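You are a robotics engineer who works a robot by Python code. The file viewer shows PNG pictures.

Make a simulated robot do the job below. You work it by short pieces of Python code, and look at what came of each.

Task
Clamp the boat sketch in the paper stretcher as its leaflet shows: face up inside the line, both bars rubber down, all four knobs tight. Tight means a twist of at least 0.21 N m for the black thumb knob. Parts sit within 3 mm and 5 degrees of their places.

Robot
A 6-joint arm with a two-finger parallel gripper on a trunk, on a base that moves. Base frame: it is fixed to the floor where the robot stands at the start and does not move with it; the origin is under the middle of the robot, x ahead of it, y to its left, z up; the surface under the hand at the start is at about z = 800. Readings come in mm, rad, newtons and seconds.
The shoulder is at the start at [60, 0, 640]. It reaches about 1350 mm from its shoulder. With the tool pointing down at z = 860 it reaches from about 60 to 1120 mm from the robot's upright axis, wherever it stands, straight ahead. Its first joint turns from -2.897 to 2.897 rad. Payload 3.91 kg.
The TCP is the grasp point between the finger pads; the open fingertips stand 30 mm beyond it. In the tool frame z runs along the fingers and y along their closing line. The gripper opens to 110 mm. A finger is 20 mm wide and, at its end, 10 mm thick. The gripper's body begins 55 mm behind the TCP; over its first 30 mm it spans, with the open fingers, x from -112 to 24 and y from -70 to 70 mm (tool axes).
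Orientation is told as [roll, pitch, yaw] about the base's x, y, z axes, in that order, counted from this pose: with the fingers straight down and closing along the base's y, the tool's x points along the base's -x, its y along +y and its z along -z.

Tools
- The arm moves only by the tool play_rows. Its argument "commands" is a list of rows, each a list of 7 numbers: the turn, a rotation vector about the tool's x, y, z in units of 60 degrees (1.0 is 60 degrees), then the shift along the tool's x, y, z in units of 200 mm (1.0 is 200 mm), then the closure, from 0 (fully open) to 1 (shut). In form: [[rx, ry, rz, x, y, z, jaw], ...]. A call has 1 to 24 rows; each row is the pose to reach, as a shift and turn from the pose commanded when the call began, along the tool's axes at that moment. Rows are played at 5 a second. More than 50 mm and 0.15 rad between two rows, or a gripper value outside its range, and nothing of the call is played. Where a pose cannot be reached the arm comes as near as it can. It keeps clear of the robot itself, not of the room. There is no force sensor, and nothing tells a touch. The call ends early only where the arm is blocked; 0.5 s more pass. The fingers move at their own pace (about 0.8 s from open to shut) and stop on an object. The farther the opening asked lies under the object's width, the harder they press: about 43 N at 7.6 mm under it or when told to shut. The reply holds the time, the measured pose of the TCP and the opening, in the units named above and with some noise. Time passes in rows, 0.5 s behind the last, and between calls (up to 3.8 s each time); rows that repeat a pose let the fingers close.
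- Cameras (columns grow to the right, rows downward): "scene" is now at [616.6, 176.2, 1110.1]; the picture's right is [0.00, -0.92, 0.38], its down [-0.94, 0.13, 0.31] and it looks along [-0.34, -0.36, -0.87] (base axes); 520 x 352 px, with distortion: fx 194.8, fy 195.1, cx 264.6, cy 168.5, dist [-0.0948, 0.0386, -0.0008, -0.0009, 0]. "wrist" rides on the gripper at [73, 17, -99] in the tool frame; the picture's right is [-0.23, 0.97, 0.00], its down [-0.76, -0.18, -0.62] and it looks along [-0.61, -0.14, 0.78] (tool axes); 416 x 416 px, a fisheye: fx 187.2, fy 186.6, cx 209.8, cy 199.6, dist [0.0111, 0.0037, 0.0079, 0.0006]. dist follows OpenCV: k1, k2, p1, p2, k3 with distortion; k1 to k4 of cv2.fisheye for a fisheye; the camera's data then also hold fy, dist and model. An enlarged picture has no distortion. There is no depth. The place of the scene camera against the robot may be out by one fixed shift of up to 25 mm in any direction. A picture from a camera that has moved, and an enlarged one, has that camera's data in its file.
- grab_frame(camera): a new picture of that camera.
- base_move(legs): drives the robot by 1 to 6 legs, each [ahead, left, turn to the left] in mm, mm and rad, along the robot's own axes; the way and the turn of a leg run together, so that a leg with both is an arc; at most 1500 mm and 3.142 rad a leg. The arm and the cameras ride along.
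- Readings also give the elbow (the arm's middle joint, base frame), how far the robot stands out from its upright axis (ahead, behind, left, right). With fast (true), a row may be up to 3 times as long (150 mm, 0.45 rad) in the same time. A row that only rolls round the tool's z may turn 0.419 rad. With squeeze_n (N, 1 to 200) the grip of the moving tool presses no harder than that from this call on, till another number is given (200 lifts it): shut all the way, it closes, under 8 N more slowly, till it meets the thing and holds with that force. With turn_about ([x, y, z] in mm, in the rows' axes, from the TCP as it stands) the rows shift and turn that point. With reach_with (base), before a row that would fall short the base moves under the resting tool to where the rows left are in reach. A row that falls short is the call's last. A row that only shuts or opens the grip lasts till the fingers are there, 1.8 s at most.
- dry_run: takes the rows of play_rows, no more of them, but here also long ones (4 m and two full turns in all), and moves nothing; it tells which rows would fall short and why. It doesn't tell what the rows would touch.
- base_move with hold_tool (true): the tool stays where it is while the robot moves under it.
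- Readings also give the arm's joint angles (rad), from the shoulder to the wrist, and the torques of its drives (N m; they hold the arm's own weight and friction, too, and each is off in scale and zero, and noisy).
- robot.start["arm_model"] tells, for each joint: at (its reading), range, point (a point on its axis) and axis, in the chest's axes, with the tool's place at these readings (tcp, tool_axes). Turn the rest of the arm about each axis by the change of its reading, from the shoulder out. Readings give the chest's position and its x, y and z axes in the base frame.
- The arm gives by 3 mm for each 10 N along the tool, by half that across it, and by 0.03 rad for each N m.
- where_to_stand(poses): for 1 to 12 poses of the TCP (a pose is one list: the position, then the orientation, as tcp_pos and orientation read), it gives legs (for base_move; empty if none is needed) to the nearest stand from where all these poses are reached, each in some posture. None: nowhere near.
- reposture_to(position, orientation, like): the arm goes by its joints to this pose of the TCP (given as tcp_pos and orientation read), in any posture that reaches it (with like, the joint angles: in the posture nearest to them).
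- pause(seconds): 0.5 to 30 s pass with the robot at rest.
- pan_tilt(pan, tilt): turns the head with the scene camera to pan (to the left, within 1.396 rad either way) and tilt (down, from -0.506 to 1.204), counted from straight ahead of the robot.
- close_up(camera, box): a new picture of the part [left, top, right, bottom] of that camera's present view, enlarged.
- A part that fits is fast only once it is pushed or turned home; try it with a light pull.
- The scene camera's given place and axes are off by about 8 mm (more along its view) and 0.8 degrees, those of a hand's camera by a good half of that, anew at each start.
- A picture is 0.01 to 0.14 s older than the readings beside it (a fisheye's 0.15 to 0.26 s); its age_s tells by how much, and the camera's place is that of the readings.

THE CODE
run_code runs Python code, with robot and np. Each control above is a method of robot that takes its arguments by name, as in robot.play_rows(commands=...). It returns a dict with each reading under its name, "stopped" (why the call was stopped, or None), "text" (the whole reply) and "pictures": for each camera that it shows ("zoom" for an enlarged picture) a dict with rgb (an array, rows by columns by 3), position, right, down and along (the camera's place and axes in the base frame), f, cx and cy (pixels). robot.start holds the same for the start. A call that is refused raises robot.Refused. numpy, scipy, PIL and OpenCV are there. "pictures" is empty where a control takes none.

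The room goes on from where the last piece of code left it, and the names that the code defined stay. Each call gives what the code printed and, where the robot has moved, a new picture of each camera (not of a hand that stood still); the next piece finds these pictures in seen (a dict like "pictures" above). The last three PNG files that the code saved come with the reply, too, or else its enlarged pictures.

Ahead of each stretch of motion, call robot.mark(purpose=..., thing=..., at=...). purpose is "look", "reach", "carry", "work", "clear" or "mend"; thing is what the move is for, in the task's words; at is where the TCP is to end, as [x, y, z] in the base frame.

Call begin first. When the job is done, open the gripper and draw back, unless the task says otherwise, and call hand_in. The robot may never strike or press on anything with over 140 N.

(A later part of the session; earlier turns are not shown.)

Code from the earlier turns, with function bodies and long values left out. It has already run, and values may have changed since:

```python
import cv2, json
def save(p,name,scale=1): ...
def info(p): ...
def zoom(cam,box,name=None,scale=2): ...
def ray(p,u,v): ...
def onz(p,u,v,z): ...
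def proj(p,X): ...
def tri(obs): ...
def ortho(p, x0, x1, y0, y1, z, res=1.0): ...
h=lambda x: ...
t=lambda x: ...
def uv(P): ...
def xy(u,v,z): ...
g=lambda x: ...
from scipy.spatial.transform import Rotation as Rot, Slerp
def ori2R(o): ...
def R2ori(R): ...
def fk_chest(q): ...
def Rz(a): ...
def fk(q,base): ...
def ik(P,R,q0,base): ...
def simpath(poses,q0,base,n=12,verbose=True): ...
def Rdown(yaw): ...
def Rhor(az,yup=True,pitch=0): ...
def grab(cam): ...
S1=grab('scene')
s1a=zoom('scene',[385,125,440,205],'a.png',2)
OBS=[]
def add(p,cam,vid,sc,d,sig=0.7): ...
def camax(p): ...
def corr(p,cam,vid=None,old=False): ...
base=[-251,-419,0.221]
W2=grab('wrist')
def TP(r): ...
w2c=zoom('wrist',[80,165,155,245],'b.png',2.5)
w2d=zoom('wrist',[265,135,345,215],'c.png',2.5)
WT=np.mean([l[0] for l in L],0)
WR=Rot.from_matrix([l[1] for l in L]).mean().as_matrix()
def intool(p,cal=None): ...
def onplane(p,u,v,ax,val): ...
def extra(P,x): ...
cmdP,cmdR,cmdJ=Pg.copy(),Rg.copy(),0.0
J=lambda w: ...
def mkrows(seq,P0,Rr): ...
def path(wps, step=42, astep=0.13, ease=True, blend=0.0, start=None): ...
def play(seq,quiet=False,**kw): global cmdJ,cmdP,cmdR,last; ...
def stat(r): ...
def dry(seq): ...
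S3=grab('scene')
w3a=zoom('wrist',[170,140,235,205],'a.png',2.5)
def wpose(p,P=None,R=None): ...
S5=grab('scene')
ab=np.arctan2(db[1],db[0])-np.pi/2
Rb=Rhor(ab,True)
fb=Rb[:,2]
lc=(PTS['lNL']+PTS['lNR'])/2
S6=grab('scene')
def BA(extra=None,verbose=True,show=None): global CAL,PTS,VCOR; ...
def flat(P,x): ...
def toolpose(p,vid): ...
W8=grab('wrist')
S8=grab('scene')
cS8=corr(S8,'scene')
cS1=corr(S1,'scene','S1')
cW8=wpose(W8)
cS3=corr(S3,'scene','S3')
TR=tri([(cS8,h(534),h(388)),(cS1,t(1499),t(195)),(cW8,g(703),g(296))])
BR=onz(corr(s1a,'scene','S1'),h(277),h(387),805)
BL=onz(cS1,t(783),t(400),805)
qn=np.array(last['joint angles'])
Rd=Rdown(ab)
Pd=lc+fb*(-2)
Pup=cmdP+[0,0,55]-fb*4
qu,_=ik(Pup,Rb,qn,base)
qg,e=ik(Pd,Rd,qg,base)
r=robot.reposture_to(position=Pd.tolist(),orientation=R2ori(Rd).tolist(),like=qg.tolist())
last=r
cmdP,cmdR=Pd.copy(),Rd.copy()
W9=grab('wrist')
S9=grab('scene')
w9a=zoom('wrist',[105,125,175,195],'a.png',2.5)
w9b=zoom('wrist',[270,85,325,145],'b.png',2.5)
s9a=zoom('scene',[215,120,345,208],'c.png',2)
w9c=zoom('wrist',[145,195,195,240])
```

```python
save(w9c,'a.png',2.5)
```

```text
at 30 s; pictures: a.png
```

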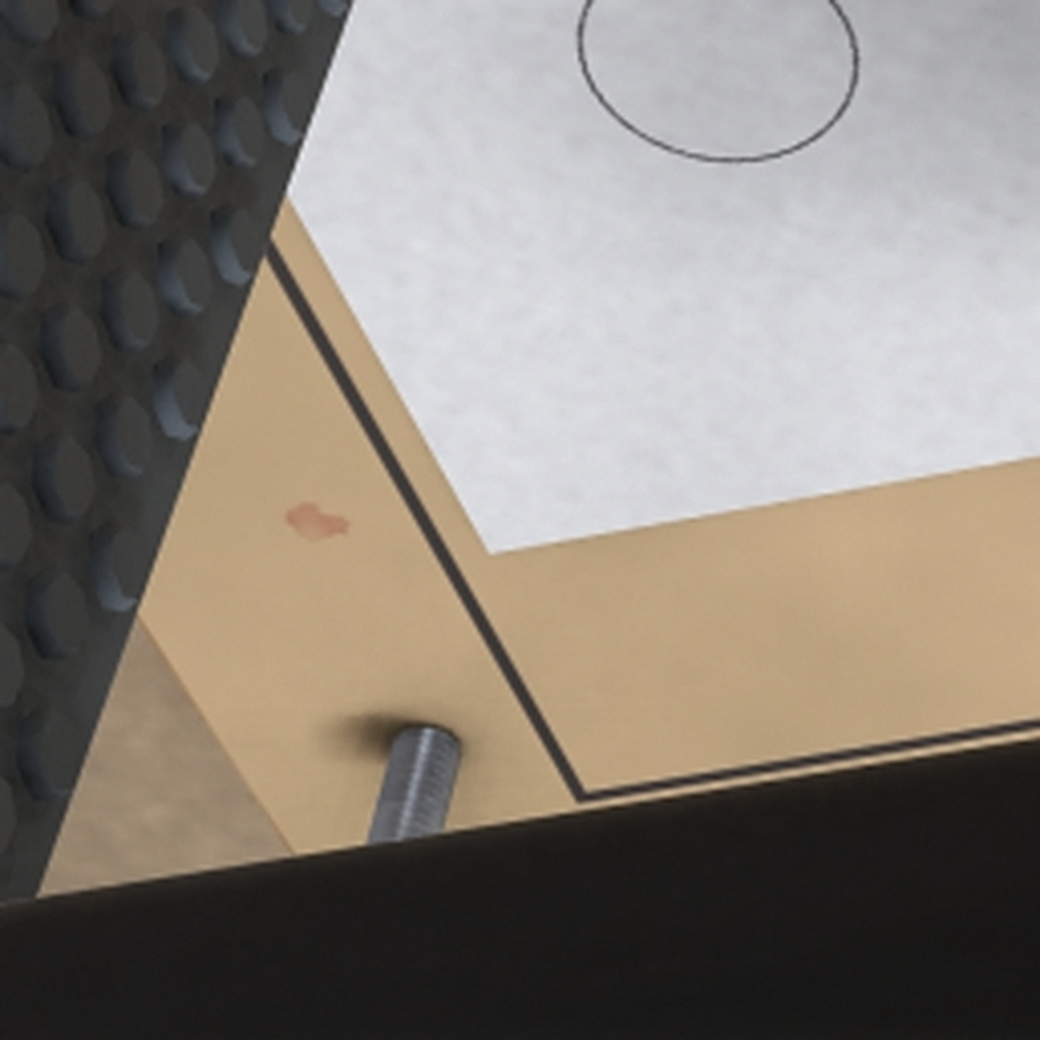

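```python
add(w9a,'wrist','W9',2.5,{'lNR':(458,502),'tNR':(338,709),'bNR':(135,436)},0.5)
add(w9b,'wrist','W9',2.5,{'tNL':(579,814),'bNL':(718,411),'bNLb':(600,376)},0.5)
add(w9c,'wrist','W9',2.5,{'lFR':(581,797)},0.5)
add(s9a,'scene','S9',2,{'tFL':(114,285),'lFL':(338,210),'bFL':(72,91)},0.5)
add(S9,'scene','S9',2,{'tNL':(480,712)} if False else {},0.5)
FT2=[(w2c,815,158,1,-1,109.9),(w2c,930,358,-1,-1,109.9),(w2d,99,258,1,1,109.9),(w2d,100,492,-1,1,109.9),(w3a,343,326,1,-1,14.1),(w3a,449,655,-1,-1,14.1),(w3a,652,259,1,1,14.1),(w9a,772,682,1,-1,76.6),(w9a,885,917,-1,-1,76.6)]
FD=[(camax(p).T@ray(p,g(a),g(b))[1],np.array([sx*9.8,sy*(w/2+0.7),29.7])) for p,a,b,sx,sy,w in FT2]
def rect(P):
    r=[]; cs=[]; ax=[]
    for k,s in (('l',.1),('t',.1),('b',.4)):
        NL,NR,FL,FR=[P[k+n] for n in ('NL','NR','FL','FR')]
        r+=list((NL+FR-NR-FL)[:2]/s); a=(NL-NR+FL-FR)/2; b=(FL-NL+FR-NR)/2
        r.append(a@b/np.linalg.norm(a)/s); cs.append((NL+NR+FL+FR)[:2]/4); ax.append(np.arctan2(a[1],a[0]))
    r+=list((cs[0]-cs[1])/.1)+list((cs[0]-cs[2])/.3)+[(ax[0]-ax[1])/.0005,(ax[0]-ax[2])/.0015]
    r+=[(np.linalg.norm(P['pNL']-P['pNR'])-np.linalg.norm(P['pFL']-P['pFR']))/.2]
    return np.array(r)
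def extra(P,x):
    c=x[:6]; pos=WT+WR@c[:3]; Rw=WR@Rot.from_rotvec(c[3:]).as_matrix(); r=[]
    for d,X in FD: r+=list(np.cross(X-pos,Rw@d)/0.5)
    return np.r_[flat(P,x),rect(P),r]
BA(extra,show='tlk')
def boardframe():
    global BC,BR_,ab
    T=[PTS['t'+n] for n in ('NL','NR','FL','FR')]; BC=np.mean(T,0); BC[2]=np.mean([PTS['l'+n][2] for n in ('NL','NR','FL','FR')])
    a=T[0]-T[1]+T[2]-T[3]; ab=np.arctan2(a[1],a[0])-np.pi/2; BR_=Rz(ab)
boardframe(); inb=lambda X:(np.asarray(X)-BC)@BR_
np.set_printoptions(precision=2,suppress=True)
print(uv(BC),np.degrees(ab),[inb(PTS[n]) for n in('lFL','tFL','bFL')])
for nm,p,cam,v,sc,a,b in [('NR',w9a,'wrist','W9',2.5,332,221),('NL',w9b,'wrist','W9',2.5,405,301),('FR',w9c,'wrist','W9',2.5,491,554),('FL',s9a,'scene','S9',2,318,571)]:
    print(nm,inb(onz(corr(p,cam,v),(a-(sc-1)/2)/sc,(b-(sc-1)/2)/sc,BC[2]+1.1)))
Pt,Rt=toolpose(w9a,'W9'); print('true-cmd',uv(Pt-cmdP),Rot.from_matrix(Rt@cmdR.T).as_rotvec()*1000)
```

```text
cost 59.3 n 94 worst [('W7', 'bFL', 4.2), ('W0', 'bFL', 1.6), ('S0', 'bNL', 1.6), ('S6', 'lFR', 1.5), ('S1', 'bFL', 1.4)]
wrist [6.  2.7 2.5] [-6.8 -3.1  1.2] sd [0.3 0.3 0.6] [1.6 1.3 1.3]
scene [ 0.  -3.9 -6.1] [3.9 1.2 2. ] shift [-2.5 10.5 -5.8] bo [0.9 0.7] -0.5
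k1 [513.7 245.2 818.4] [1.3 1.2 0.9]
k2 [366.9 166.5 818.4] [1.5 1.  0.9]
k3 [ 665.2 -881.2  818.5] [1.6 1.4 0.8]
lFL [ 510.7 -486.7  825.6] [0.8 0.7 0.7]
lFR [ 497.  -689.1  825.5] [0.9 0.8 0.7]
lNL [ 360.7 -476.5  825.9] [0.7 0.6 0.7]
lNR [ 346.9 -678.9  825.7] [0.8 0.8 0.7]
tFL [ 501.9 -475.8  846.7] [0.8 0.6 0.7]
tFR [ 486.8 -698.5  846.6] [0.9 0.8 0.7]
tNL [ 370.9 -466.9  846.6] [0.7 0.6 0.6]
tNR [ 355.8 -689.8  846.6] [0.8 0.8 0.7]
[ 428.87 -582.75  825.67] 6.42130796282877 [array([ 75.18, 101.32,  -0.11]), array([ 65.66, 111.67,  21.02]), array([ 89.09, 129.16,  -0.32])]
NR [-103.4   -97.91    1.1 ]
NL [-104.34  101.79    1.1 ]
FR [ 44.08 -96.9    1.1 ]
FL [ 43.06 102.66   1.1 ]
true-cmd [ 1.24 -2.39 -0.11] [-1.26 -7.05 -7.58]
at 30 s; pictures: none, as the robot has not moved
```

```python
OBS[:]=[o for o in OBS if not(o[2]=='W7' and o[3]=='bFL')]
VS=[1.0,1.0,1.0,.003,.003,.003]
BA(extra,show='t'); boardframe()
for k,v in VCOR.items(): print(k,v[:3],v[3:]*1000)
print('W9 pic vs cmd',Rot.from_matrix(camax(W9)@(cmdR@WR).T).as_rotvec()*1000, cmdR.T@(W9['position']-cmdP))
print(uv(BC),np.degrees(ab),np.degrees(R2ori(cmdR)[2]),[inb(PTS[n]) for n in('lFL','tFL','bFL')])
for nm,p,cam,v,sc,a,b in [('NR',w9a,'wrist','W9',2.5,332,221),('NL',w9b,'wrist','W9',2.5,405,301),('FR',w9c,'wrist','W9',2.5,491,554),('FL',s9a,'scene','S9',2,318,571)]:
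    print(nm,inb(onz(corr(p,cam,v),(a-(sc-1)/2)/sc,(b-(sc-1)/2)/sc,BC[2]+1.1)))
Pt,Rt=toolpose(w9a,'W9'); print('true-cmd',uv(Pt-cmdP),Rot.from_matrix(Rt@cmdR.T).as_rotvec()*1000)
```

```text
cost 45.1 n 93 worst [('W0', 'bFL', 1.6), ('S0', 'bNL', 1.6), ('S0', 'bNR', 1.4), ('S6', 'lFR', 1.4), ('S1', 'bFL', 1.4)]
wrist [5.97 2.6  2.5 ] [-7.05 -2.56  0.5 ] sd [0.31 0.33 0.57] [1.88 1.58 1.59]
scene [-0.02 -3.7  -6.23] [3.93 0.88 1.59] shift [-2.35 10.22 -5.79] bo [1.31 0.56] -0.2
tFL [ 501.88 -475.84  846.63] [0.83 0.68 0.7 ]
tFR [ 486.84 -698.64  846.58] [0.89 0.87 0.69]
tNL [ 370.89 -467.03  846.48] [0.72 0.63 0.66]
tNR [ 355.84 -689.88  846.52] [0.8  0.84 0.69]
S0 [-1.02 -0.35 -0.02] [ 0.07 -0.38  0.36]
S1 [ 0.45 -0.   -0.08] [0.36 0.27 0.06]
S2 [0.04 0.01 0.88] [ 0.46 -0.77  0.18]
S3 [ 0.13 -0.03  0.26] [-0.01  0.12 -1.18]
S6 [-0.57  0.06 -0.57] [1.11 0.95 0.66]
S7 [ 0.17  0.15 -0.58] [-0.95  0.75  1.08]
S9 [0.57 0.41 0.1 ] [ 0.61 -0.78  0.21]
W0 [0.62 0.21 0.46] [ 0.14 -1.35  0.64]
W1 [0.8  0.16 0.51] [-0.46 -0.55 -0.51]
W2 [-0.32 -0.29  0.94] [-0.94 -1.41  2.36]
W3 [-0.6   0.07 -2.01] [-0.33 -0.18 -1.02]
W6 [ 0.24 -0.57 -0.53] [-0.7   0.16  0.26]
W7 [-0.84  1.72  1.39] [ 0.46 -1.04  2.23]
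W9 [ 0.21 -1.4  -1.11] [-3.26 -8.16 -8.96]
W9 pic vs cmd [0.6  0.92 0.18] [ 72.48  16.46 -99.3 ]
[ 428.86 -582.85  825.66] 6.435736676542939 6.429595099044835 [array([ 75.19, 101.35,  -0.11]), array([ 65.64, 111.68,  20.98]), array([ 89.09, 129.29,  -0.26])]
NR [-103.43  -97.86    1.1 ]
NL [-104.3   101.79    1.1 ]
FR [ 44.14 -96.96   1.1 ]
FL [ 43.01 102.65   1.1 ]
true-cmd [ 1.24 -2.26 -0.13] [-2.66 -7.24 -8.78]
at 30 s; pictures: none, as the robot has not moved
```

```python
Wn=grab('wrist'); print(info(W9)); print(info(Wn)); print(info(w9a)); print(info(seen['wrist']) if 'wrist' in seen else None)
def shift(a,b,box):
    A=cv2.cvtColor(a['rgb'],cv2.COLOR_RGB2GRAY)[box[1]:box[3],box[0]:box[2]].astype(np.float32); B=cv2.cvtColor(b['rgb'],cv2.COLOR_RGB2GRAY)[box[1]:box[3],box[0]:box[2]].astype(np.float32)
    return cv2.phaseCorrelate(A,B,cv2.createHanningWindow(A.shape[::-1],cv2.CV_32F))
print(shift(W9,Wn,[280,80,400,200]),np.abs(W9['rgb'].astype(int)-Wn['rgb']).mean())
c=wpose(w9a)
for n in ('lNR','tNR','bNR'): print(n,proj(c,PTS[n])*2.5+.75)
c=wpose(w9b)
for n in ('tNL','bNL'): print(n,proj(c,PTS[n])*2.5+.75)
print(proj(wpose(w9c),PTS['lFR'])*2.5+.75)
```

```text
{'position': [375.7, -497.4, 1034.3], 'right': [0.1169, 0.9932, 0.0001], 'down': [0.7779, -0.0916, 0.6216], 'along': [0.6173, -0.0726, -0.7833], 'f': 187.2, 'cx': 209.8, 'cy': 199.6, 'fy': 186.6, 'dist': [0.0111, 0.0037, 0.0079, 0.0006], 'model': 'fisheye', 'age_s': 0.248, 'rgb': (416, 416, 3)}
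{'position': [375.7, -497.4, 1034.3], 'right': [0.1169, 0.9932, 0.0001], 'down': [0.7779, -0.0916, 0.6216], 'along': [0.6173, -0.0726, -0.7833], 'f': 187.2, 'cx': 209.8, 'cy': 199.6, 'fy': 186.6, 'dist': [0.0111, 0.0037, 0.0079, 0.0006], 'model': 'fisheye', 'age_s': 0.248, 'rgb': (416, 416, 3)}
{'position': [375.7, -497.4, 1034.3], 'right': [0.1169, 0.9932, 0.0001], 'down': [0.7779, -0.0916, 0.6216], 'along': [0.6173, -0.0726, -0.7833], 'f': 878.0, 'cx': 581.2, 'cy': 426.4, 'age_s': 0.248, 'rgb': (416, 416, 3)}
{'position': [375.7, -497.4, 1034.3], 'right': [0.1169, 0.9932, 0.0001], 'down': [0.7779, -0.0916, 0.6216], 'along': [0.6173, -0.0726, -0.7833], 'f': 187.2, 'cx': 209.8, 'cy': 199.6, 'fy': 186.6, 'dist': [0.0111, 0.0037, 0.0079, 0.0006], 'model': 'fisheye', 'age_s': 0.248, 'rgb': (416, 416, 3)}
((-0.008315720353856193, 0.0061507182067828126), 1.000054578781128) 3.0806001140285995
lNR [441.17 519.85]
tNR [319.01 724.94]
bNR [118.2  451.79]
tNL [540.11 853.41]
bNL [677.64 460.24]
[541.06 824.87]
at 30 s; pictures: none, as the robot has not moved
```

```python
def rest(s=0.5):
    global last
    last=robot.pause(seconds=s); return last
stat(rest())
wAa=zoom('wrist',[105,125,175,195],'a.png',2.5); wAb=zoom('wrist',[270,85,325,145],'b.png',2.5); wAc=zoom('wrist',[145,195,195,240],'c.png',2.5); sAa=zoom('scene',[215,120,345,208])
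print(info(wAa)); print(shift(s9a,sAa,[0,0,520,353]), sAa['position'],s9a['position'])
```

```text
t 30.5 tcp [ 352.   -577.04  935.3 ] err [0.08 0.84 0.3 ] rot err mrad [ 1.54  4.2  -0.22] open 76.6 q [0.37, 0.101, 0.0, 1.703, 0.002, 1.337, -0.264] tq [0.19, -22.39, -1.3, -18.2, -0.12, 0.01, 0.38]
{'position': [375.8, -497.5, 1034.2], 'right': [0.1185, 0.993, 0.001], 'down': [0.7781, -0.0935, 0.6211], 'along': [0.6168, -0.0728, -0.7837], 'f': 878.0, 'cx': 581.2, 'cy': 426.4, 'age_s': 0.259, 'rgb': (416, 416, 3)}
((-1.5628511292178473, 0.3506212845825303), 0.89459569185359) [ 566.5 -450.2  950. ] [ 566.4 -449.9  950.2]
at 30 s; pictures: scene, wrist, a.png, b.png, c.png
```

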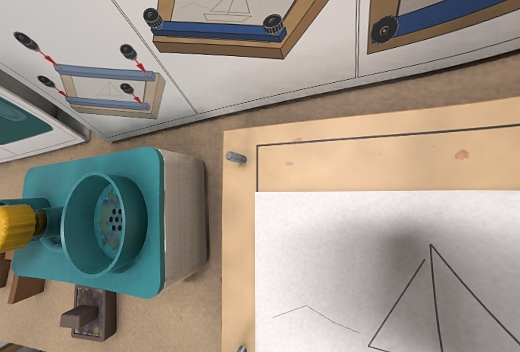

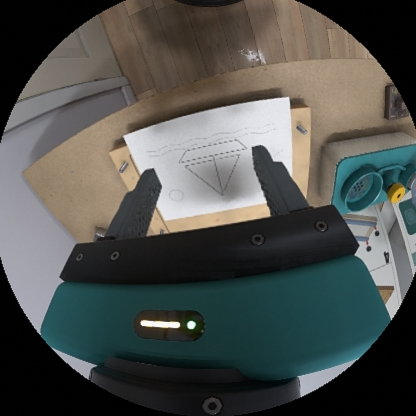

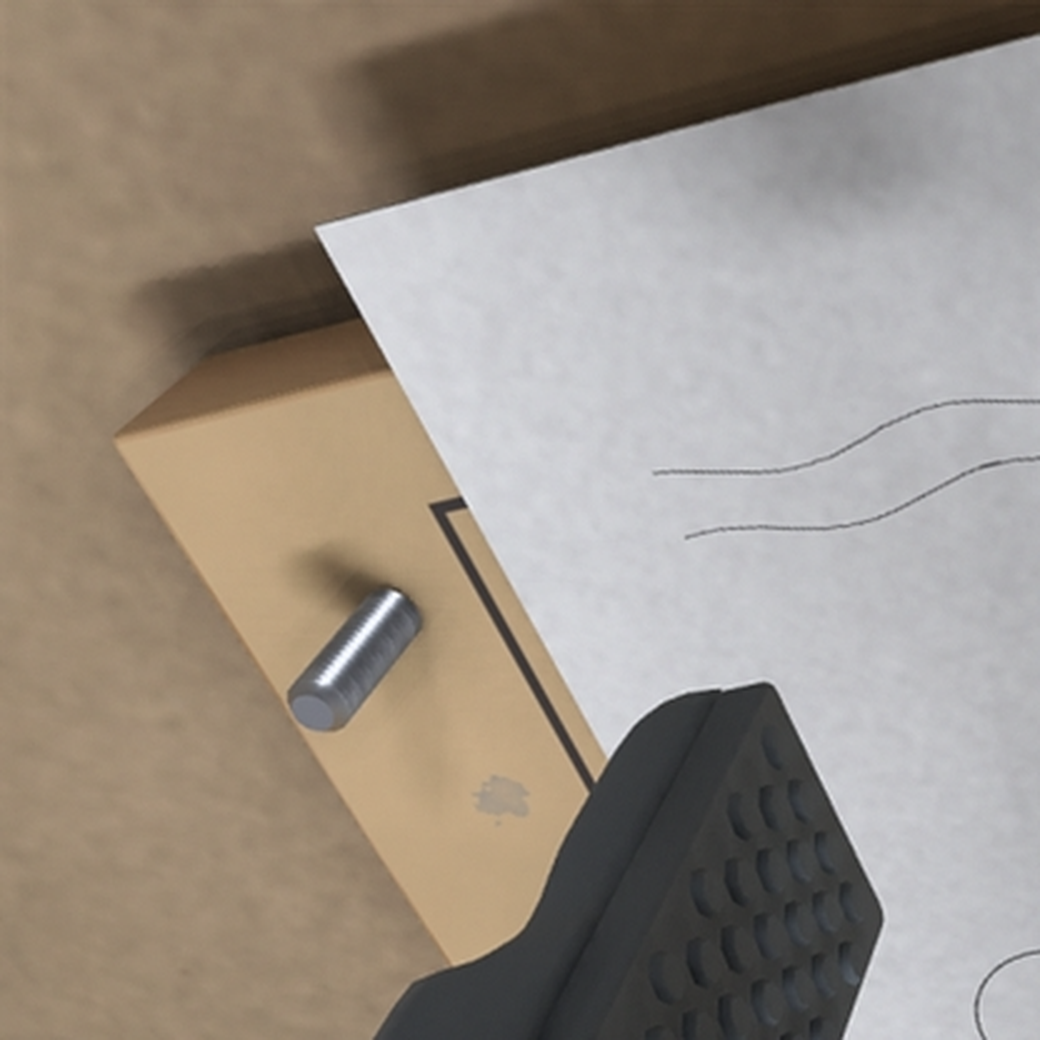

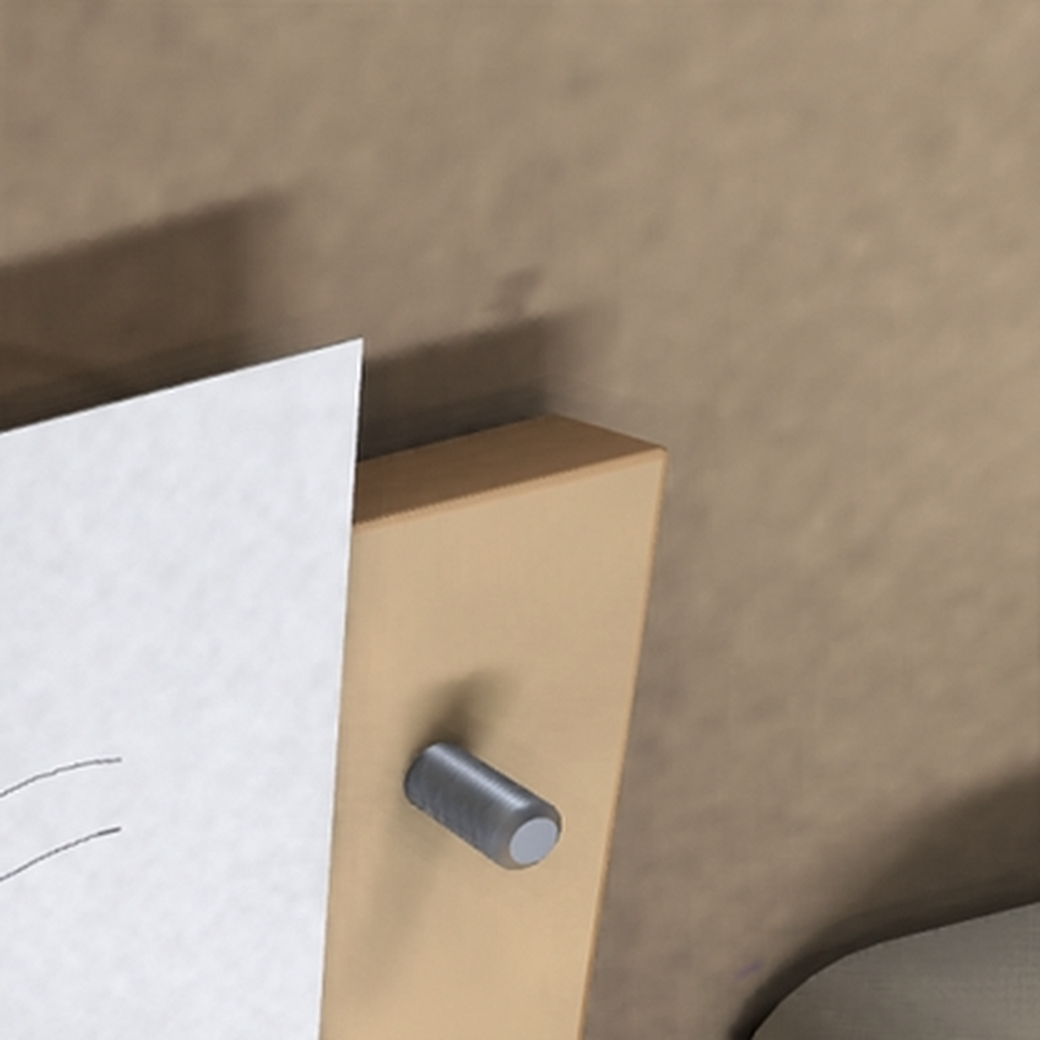

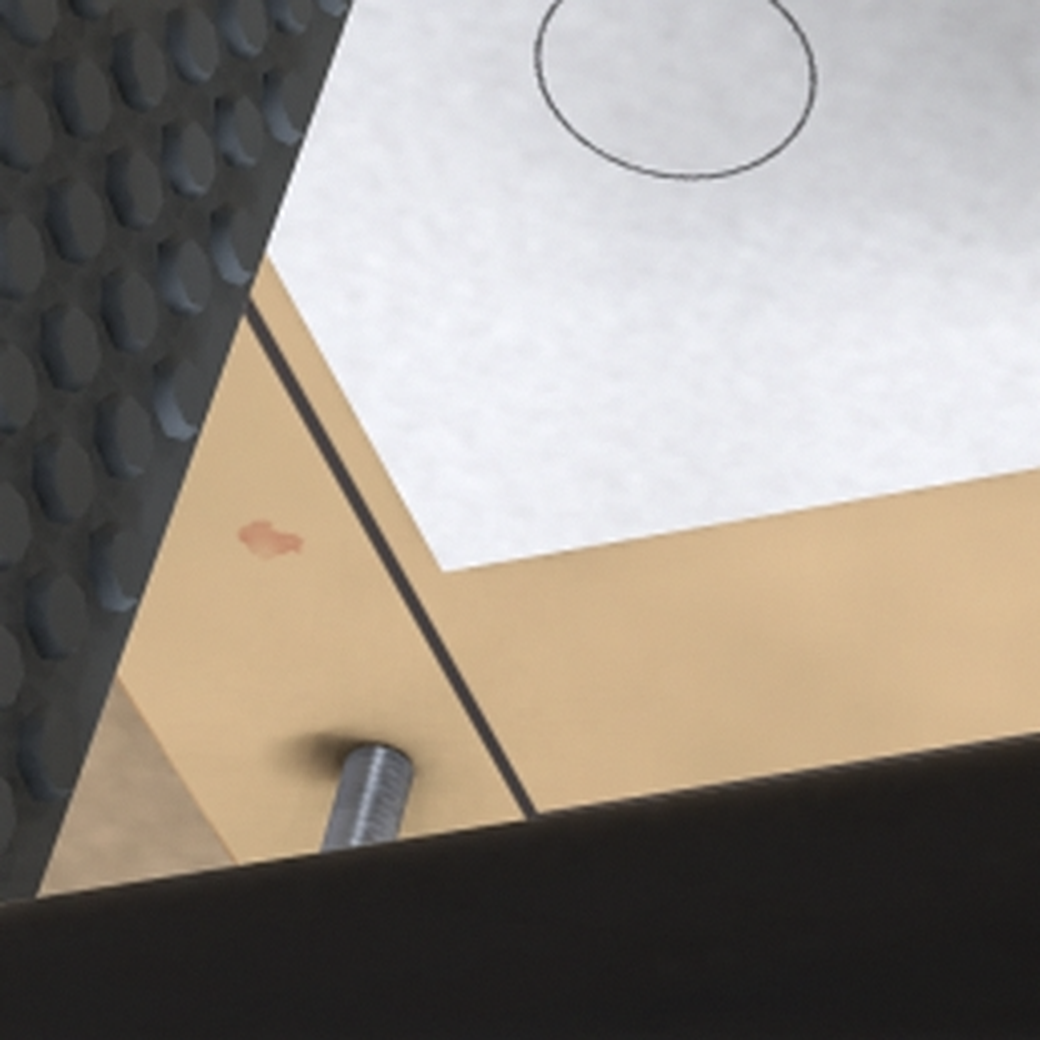

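```python
add(wAa,'wrist','WA',2.5,{'lNR':(437,508),'tNR':(314,712),'bNR':(114,438)},0.5)
add(wAb,'wrist','WA',2.5,{'tNL':(533,840),'bNL':(668,448),'bNLb':(555,414)},0.5)
add(sAa,'scene','SA',2,{'tFL':(111,286),'lFL':(335,211),'bFL':(69,92)},0.5)
LAG={'W2','W3','W6','W7','W9','S9','S2'}
class _VS:
    def __rtruediv__(s,o): pass
def BA2(**kw):
    global VS
    cnt={}
    for o in OBS: cnt.setdefault(o[3],set()).add(o[2])
    vids=sorted({o[2] for o in OBS if len(cnt[o[3]])>1})
    VS=np.array([[2,2,2,.006,.006,.006] if v in LAG else [.7,.7,.7,.0015,.0015,.0015] for v in vids])
    BA(extra,**kw); boardframe()
BA2(show='t')
for k,v in VCOR.items(): print(k,v[:3],v[3:]*1000)
print(uv(BC),np.degrees(ab))
cs=[]
for nm,p,cam,v,sc,a,b in [('NR',wAa,'wrist','WA',2.5,314,227),('NL',wAb,'wrist','WA',2.5,363,337),('FR',wAc,'wrist','WA',2.5,443,571),('FL',sAa,'scene','SA',2,315,572)]:
    cs.append(inb(onz(corr(p,cam,v),(a-(sc-1)/2)/sc,(b-(sc-1)/2)/sc,BC[2]+1.1))); print(nm,cs[-1])
Pt,Rt=toolpose(wAa,'WA'); print('true-cmd',uv(Pt-cmdP),Rot.from_matrix(Rt@cmdR.T).as_rotvec()*1000)
pcen=np.mean(cs,0); dv=cs[1]-cs[0]+cs[3]-cs[2]; pyaw=np.arctan2(dv[1],dv[0])-np.pi/2; print(pcen,np.degrees(pyaw))
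```

```text
cost 36.6 n 102 worst [('W0', 'bFL', 1.5), ('S6', 'tFR', 1.4), ('S0', 'bNL', 1.4), ('S1', 'bFL', 1.4), ('W0', 'k2', 1.4)]
wrist [5.9  2.61 2.48] [-6.92 -1.99 -0.19] sd [0.29 0.33 0.58] [1.89 1.42 1.28]
scene [ 0.64 -4.11 -5.97] [4.21 0.65 1.74] shift [-3.06 10.73 -6.25] bo [1.33 0.14] 0.0
tFL [ 501.48 -476.06  845.93] [0.75 0.6  0.74]
tFR [ 486.34 -698.78  845.94] [0.79 0.73 0.74]
tNL [ 370.39 -467.18  845.84] [0.65 0.57 0.71]
tNR [ 355.23 -689.95  845.84] [0.69 0.72 0.73]
S0 [-0.7  -0.25  0.13] [-0.01  0.21  0.24]
S1 [ 0.11 -0.   -0.17] [ 0.43  0.22 -0.11]
S2 [ 0.29 -0.14  1.32] [ 0.52 -0.26  0.95]
S3 [ 0.13 -0.14  0.37] [ 0.03 -0.19 -0.53]
S6 [-0.28  0.1  -0.45] [0.45 0.59 0.25]
S7 [ 0.01  0.08 -0.34] [-0.27  0.22  0.37]
S9 [0.52 0.28 0.07] [ 1.18 -0.58 -0.06]
SA [0.51 0.35 0.27] [ 0.21 -0.36 -0.03]
W0 [0.5  0.23 0.16] [ 0.21 -0.71 -0.06]
W1 [ 0.23 -0.07  0.29] [-0.14 -0.14 -1.02]
W2 [-1.33 -0.81  0.51] [-0.17 -0.96  3.98]
W3 [-1.01  0.2  -2.88] [-0.36 -1.04 -1.  ]
W6 [-0.02 -0.64 -1.18] [-1.2  -0.21 -0.04]
W7 [-1.16  1.62  0.95] [ 0.88 -0.25  1.57]
W9 [-0.56 -1.34 -2.06] [ -3.76  -9.86 -10.6 ]
WA [-0.13 -0.2   0.05] [-0.42  0.24  0.86]
[ 428.36 -582.99  825.03] 6.409002056357514
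NR [-103.46  -97.68    1.1 ]
NL [-104.32  101.8     1.1 ]
FR [ 44.35 -97.25   1.1 ]
FL [ 43.06 102.67   1.1 ]
true-cmd [ 0.63 -0.07  0.25] [ 1.17  1.69 -0.58]
[-30.09   2.39   1.1 ] 0.3083461801526657
at 30 s; pictures: none, as the robot has not moved
```

```python
def B(x,y,z): return BC+BR_@np.array([x,y,z],float)
zt=1.1+30-1.4
R1=Rdown(ab+pyaw); R2=Rdown(ab)
robot.mark(purpose='reach',thing='boat sketch',at=B(-55,2.4,zt).tolist())
seq=path([(B(-55,2.4,zt+10),R1,cmdJ)],step=35)+[(B(-55,2.4,zt+3),R1,cmdJ),(B(-55,2.4,zt),R1,cmdJ)]
r=play(seq)
robot.mark(purpose='work',thing='boat sketch',at=B(-25,0,zt).tolist())
r=play([(B(-52,2.1,zt),R1,cmdJ),(B(-46,1.4,zt),R2,cmdJ),(B(-39,0.5,zt),R2,cmdJ),(B(-35,0,zt),R2,cmdJ)])
stat(rest())
WB=grab('wrist'); SB=grab('scene'); save(WB,'a.png',2.5); save(SB,'b.png',2)
```

```text
t 32.0 tcp [ 372.68 -576.22  855.  ] err [-0.97  0.64  0.27] rot err mrad [ 2.22 -1.75  2.76] open 76.5 q [0.358, 0.161, 0.0, 1.778, 0.002, 1.197, -0.26] tq [-0.93, -23.46, -1.45, -14.99, -0.19, 0.25, 0.28]
t 33.2 tcp [ 393.48 -581.42  856.2 ] err [ 0.04 -0.81  1.47] rot err mrad [-0.99 -0.11 -1.86] open 76.6 q [0.356, 0.194, 0.0, 1.735, 0.0, 1.21, -0.246] tq [1.45, -25.43, -0.48, -16.23, -0.03, -0.09, 0.36]
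t 33.7 tcp [ 393.48 -581.42  856.2 ] err [ 0.04 -0.81  1.47] rot err mrad [-0.99 -0.11 -1.86] open 76.6 q [0.356, 0.194, 0.0, 1.735, 0.0, 1.208, -0.246] tq [0.33, -25.97, -1.67, -16.32, -0.19, -0.02, 0.3]
at 34 s; pictures: scene, wrist, a.png, b.png
```

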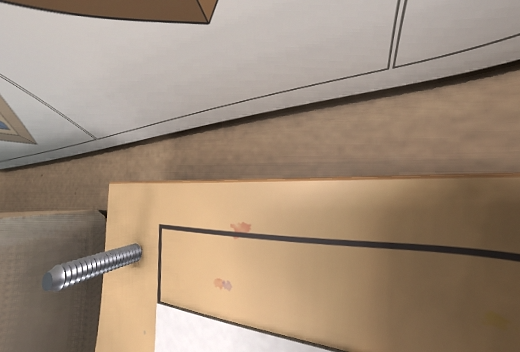

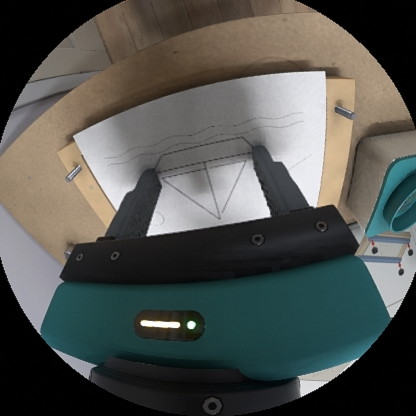

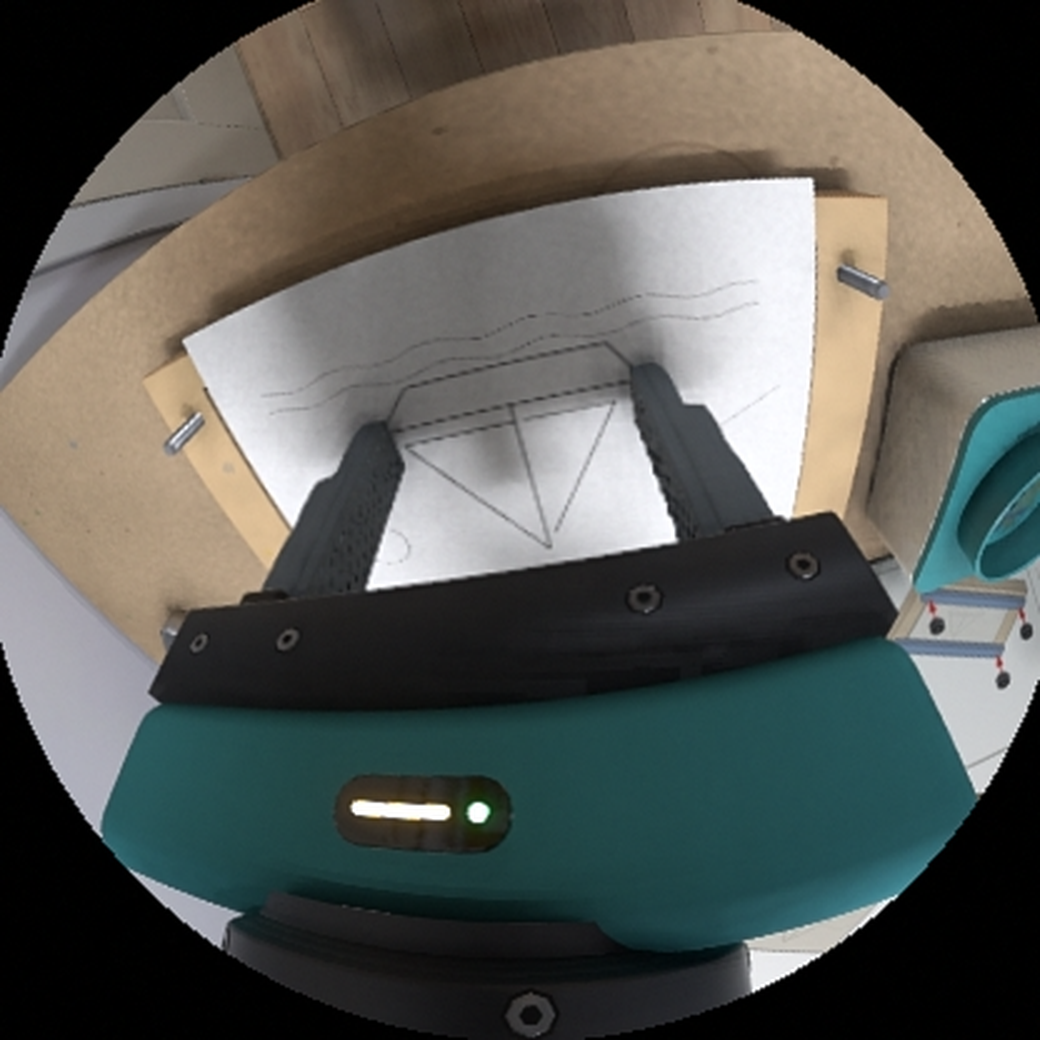

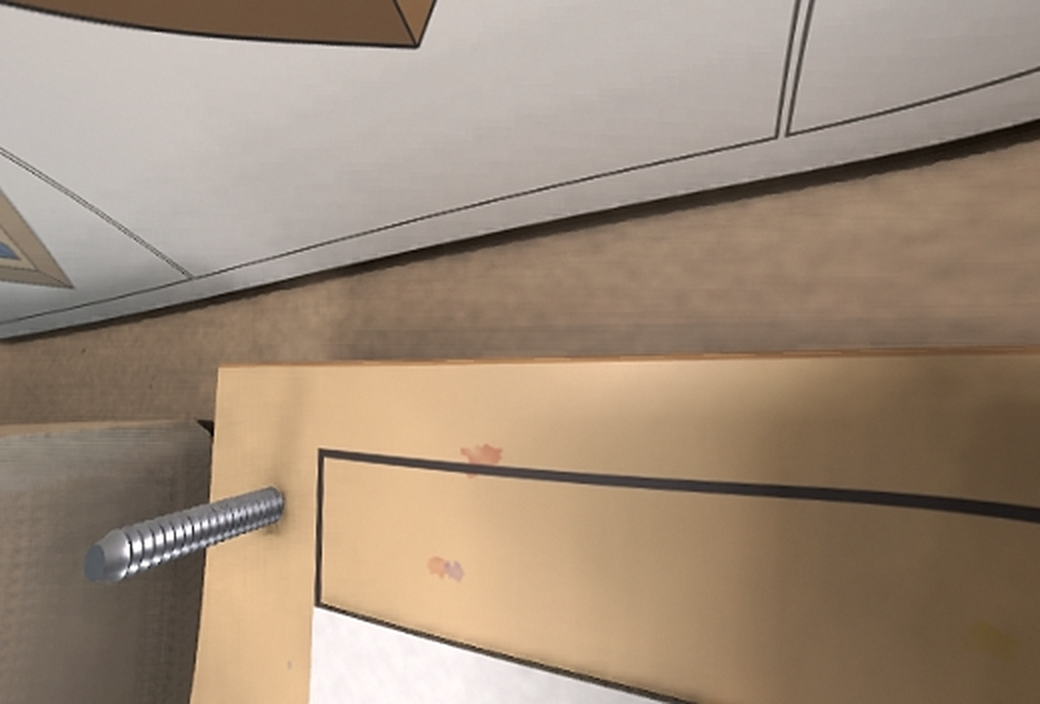

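```python
wBa=zoom('wrist',[52,122,102,186],'a.png',2.5); wBb=zoom('wrist',[305,62,360,125],'b.png',2.5); wBc=zoom('wrist',[130,155,180,205],'c.png',2.5); sBa=zoom('scene',[35,175,235,310])
```

```text
at 34 s; pictures: a.png, b.png, c.png
```

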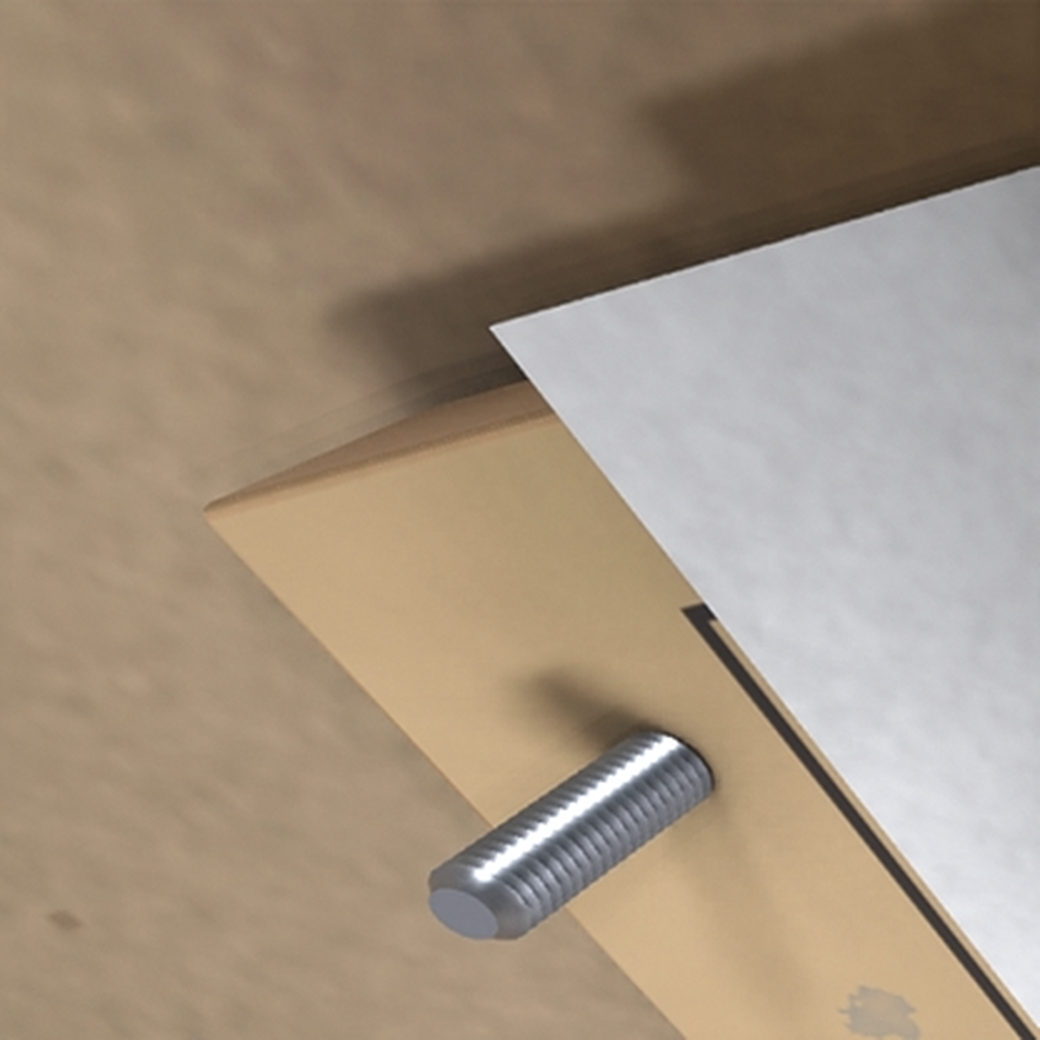

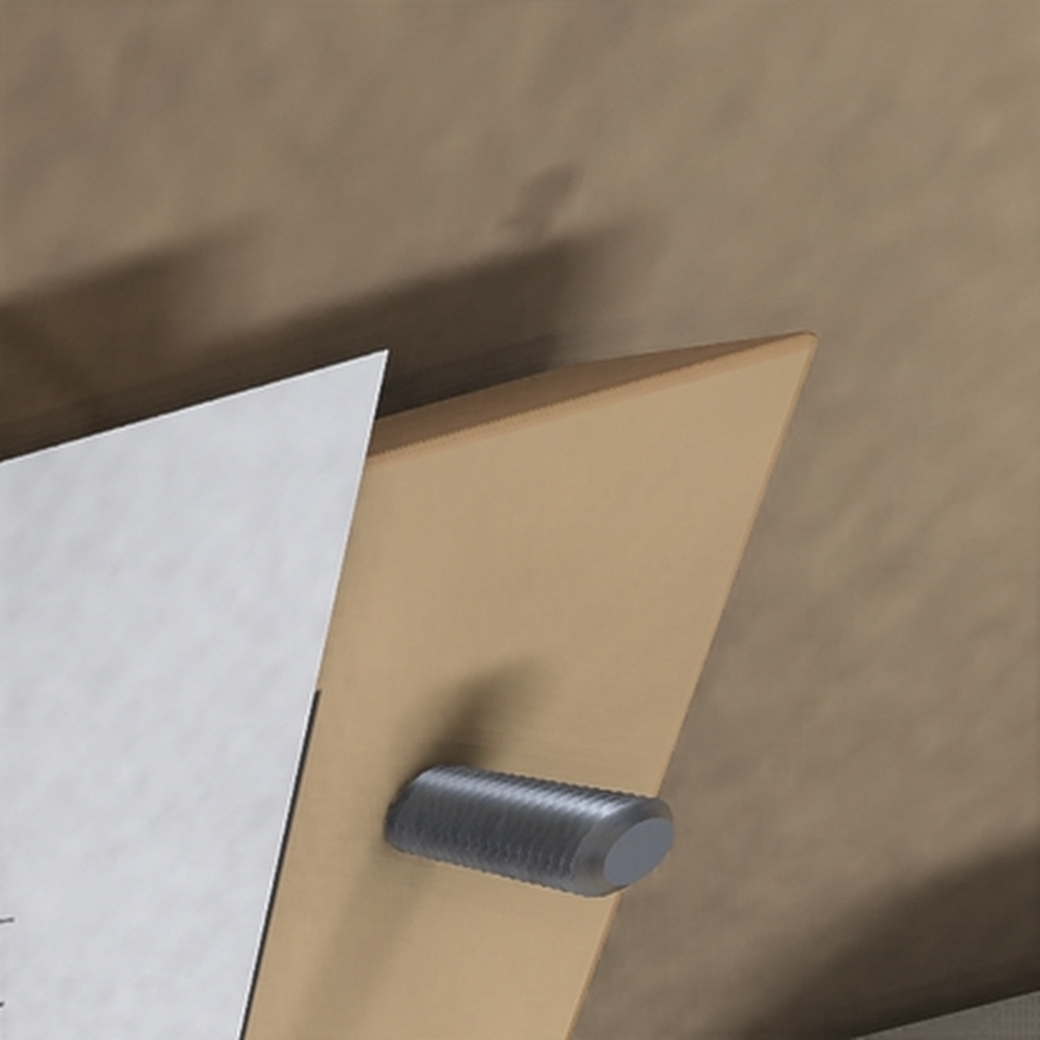

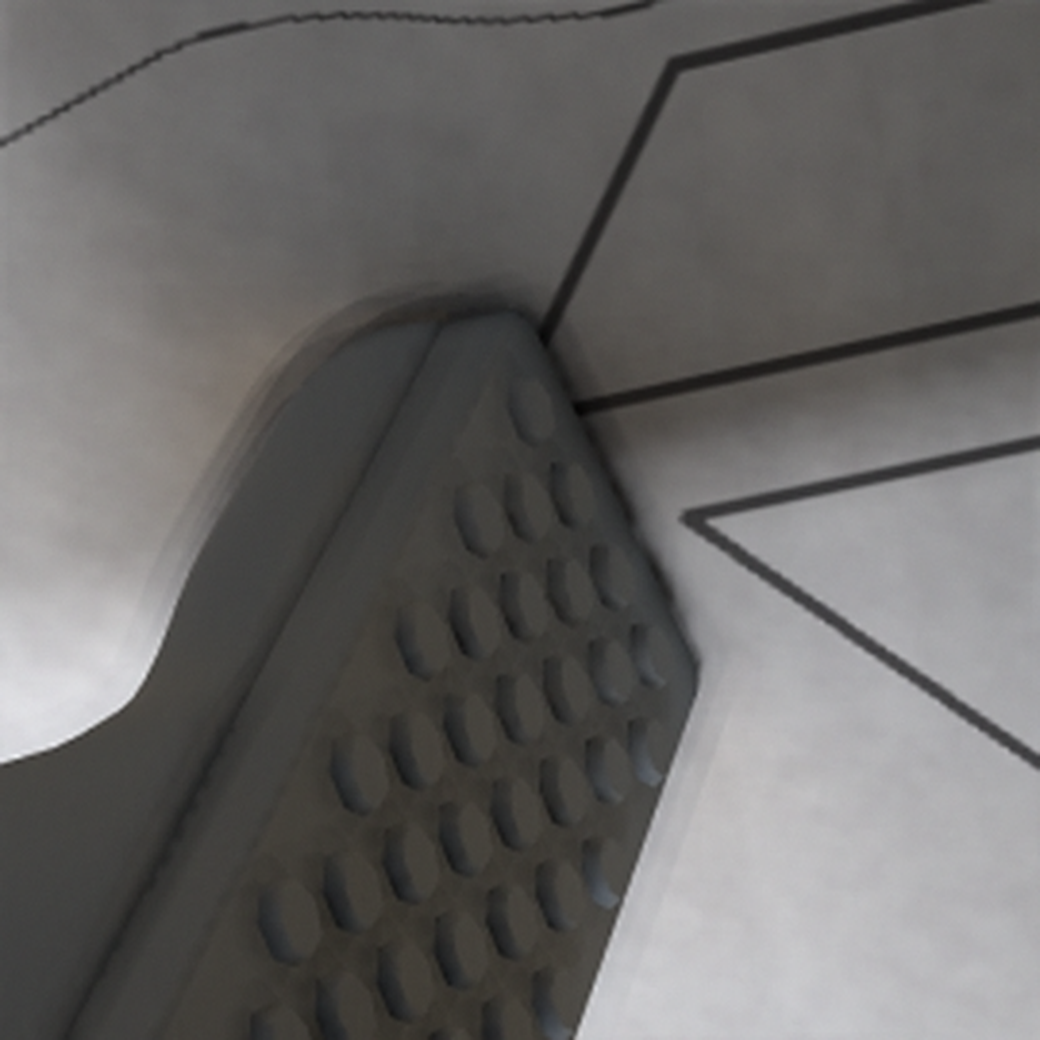

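```python
add(wBa,'wrist','WB',2.5,{'lNR':(696,615),'tNR':(463,913),'bNR':(202,512)},0.5)
add(wBb,'wrist','WB',2.5,{'tNL':(639,852),'bNL':(818,334)},0.5)
add(SB,'scene','SB',2,{'tFL':(96,563),'lFL':(321,453),'bFL':(219,366)},0.5)
BA2(show='t'); print(VCOR['WB'][:3],VCOR['WB'][3:]*1000,VCOR['SB'][:3],VCOR['SB'][3:]*1000)
Pt,Rt=toolpose(wBa,'WB'); print('true-cmd',uv(Pt-cmdP),Rot.from_matrix(Rt@cmdR.T).as_rotvec()*1000,'tool in board',inb(Pt))
for nm,p,cam,v,sc,a,b in [('NR',wBa,'wrist','WB',2.5,489,326),('NL',wBb,'wrist','WB',2.5,388,349),('FL',SB,'scene','SB',2,313,605)]:
    print(nm,inb(onz(corr(p,cam,v),(a-(sc-1)/2)/sc,(b-(sc-1)/2)/sc,BC[2]+1.1)))
```

```text
cost 40.7 n 110 worst [('S0', 'bNR', 1.5), ('W0', 'bFL', 1.5), ('S1', 'bFL', 1.5), ('S0', 'bNL', 1.4), ('S6', 'tFR', 1.4)]
wrist [5.86 2.78 2.44] [-5.88 -1.79 -0.04] sd [0.28 0.32 0.58] [1.78 1.35 1.22]
scene [ 0.49 -4.12 -6.22] [3.82 0.65 1.69] shift [-2.9  10.75 -6.59] bo [1.37 0.11] -0.0
tFL [ 501.41 -475.96  845.56] [0.65 0.51 0.7 ]
tFR [ 486.32 -698.64  845.58] [0.68 0.62 0.7 ]
tNL [ 370.27 -467.11  845.56] [0.55 0.49 0.67]
tNR [ 355.17 -689.85  845.55] [0.59 0.61 0.68]
[-0.   -0.22  0.78] [ 0.14  0.7  -0.58] [0.47 0.22 0.19] [ 0.07 -0.09 -0.07]
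true-cmd [ 0.34 -0.56  1.01] [-0.55 -1.69 -1.8 ] tool in board [-34.55  -0.62  31.09]
NR [-94.89 -98.98   1.1 ]
NL [-95.21 100.45   1.1 ]
FL [ 52.38 100.81   1.1 ]
at 34 s; pictures: none, as the robot has not moved
```

```python
Pc=cmdP.copy(); e=lambda x,y,z: Pc+BR_@np.array([x,y,z],float)
r=play([(e(0,0,-1.3),R2,cmdJ),(e(3,-0.1,-1.3),R2,cmdJ),(e(8,-0.3,-1.3),R2,cmdJ),(e(13,-0.5,-1.3),R2,cmdJ),(e(16,-0.6,-1.3),R2,cmdJ)])
stat(rest())
def look(cam,X,half,name=None,scale=2.5,full=None):
    # enlarged picture about the base-frame point X
    full=full or grab(cam); c=wpose(full) if cam=='wrist' else corr(full,'scene')
    u,v=proj(c,X); H,Wd=full['rgb'].shape[:2]; hv=half if cam=='wrist' else half*352/520
    box=[max(0,u-half),max(0,v-hv),min(Wd,u+half),min(H,v+hv)]
    return zoom(cam,np.round(box),name,scale)
wCa=look('wrist',B(-72,-108,8),27,'a.png'); wCb=look('wrist',B(-72,108,8),27,'b.png'); SC=grab('scene'); save(SC,'c.png',2)
```

```text
t 35.1 tcp [ 408.56 -583.45  856.5 ] err [-0.8  -1.16  3.07] rot err mrad [-1.22  1.88 -1.86] open 76.6 q [0.351, 0.22, 0.0, 1.7, 0.0, 1.218, -0.241] tq [-2.55, -23.22, -1.86, -15.36, 0.03, -0.44, 0.27]
t 35.6 tcp [ 408.76 -583.49  856.5 ] err [-0.6  -1.19  3.07] rot err mrad [-0.99 -0.11 -1.86] open 76.6 q [0.351, 0.222, 0.0, 1.7, 0.0, 1.218, -0.241] tq [-1.41, -23.41, -0.89, -15.85, 0.05, -0.47, 0.33]
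at 36 s; pictures: scene, wrist, a.png, b.png, c.png
```

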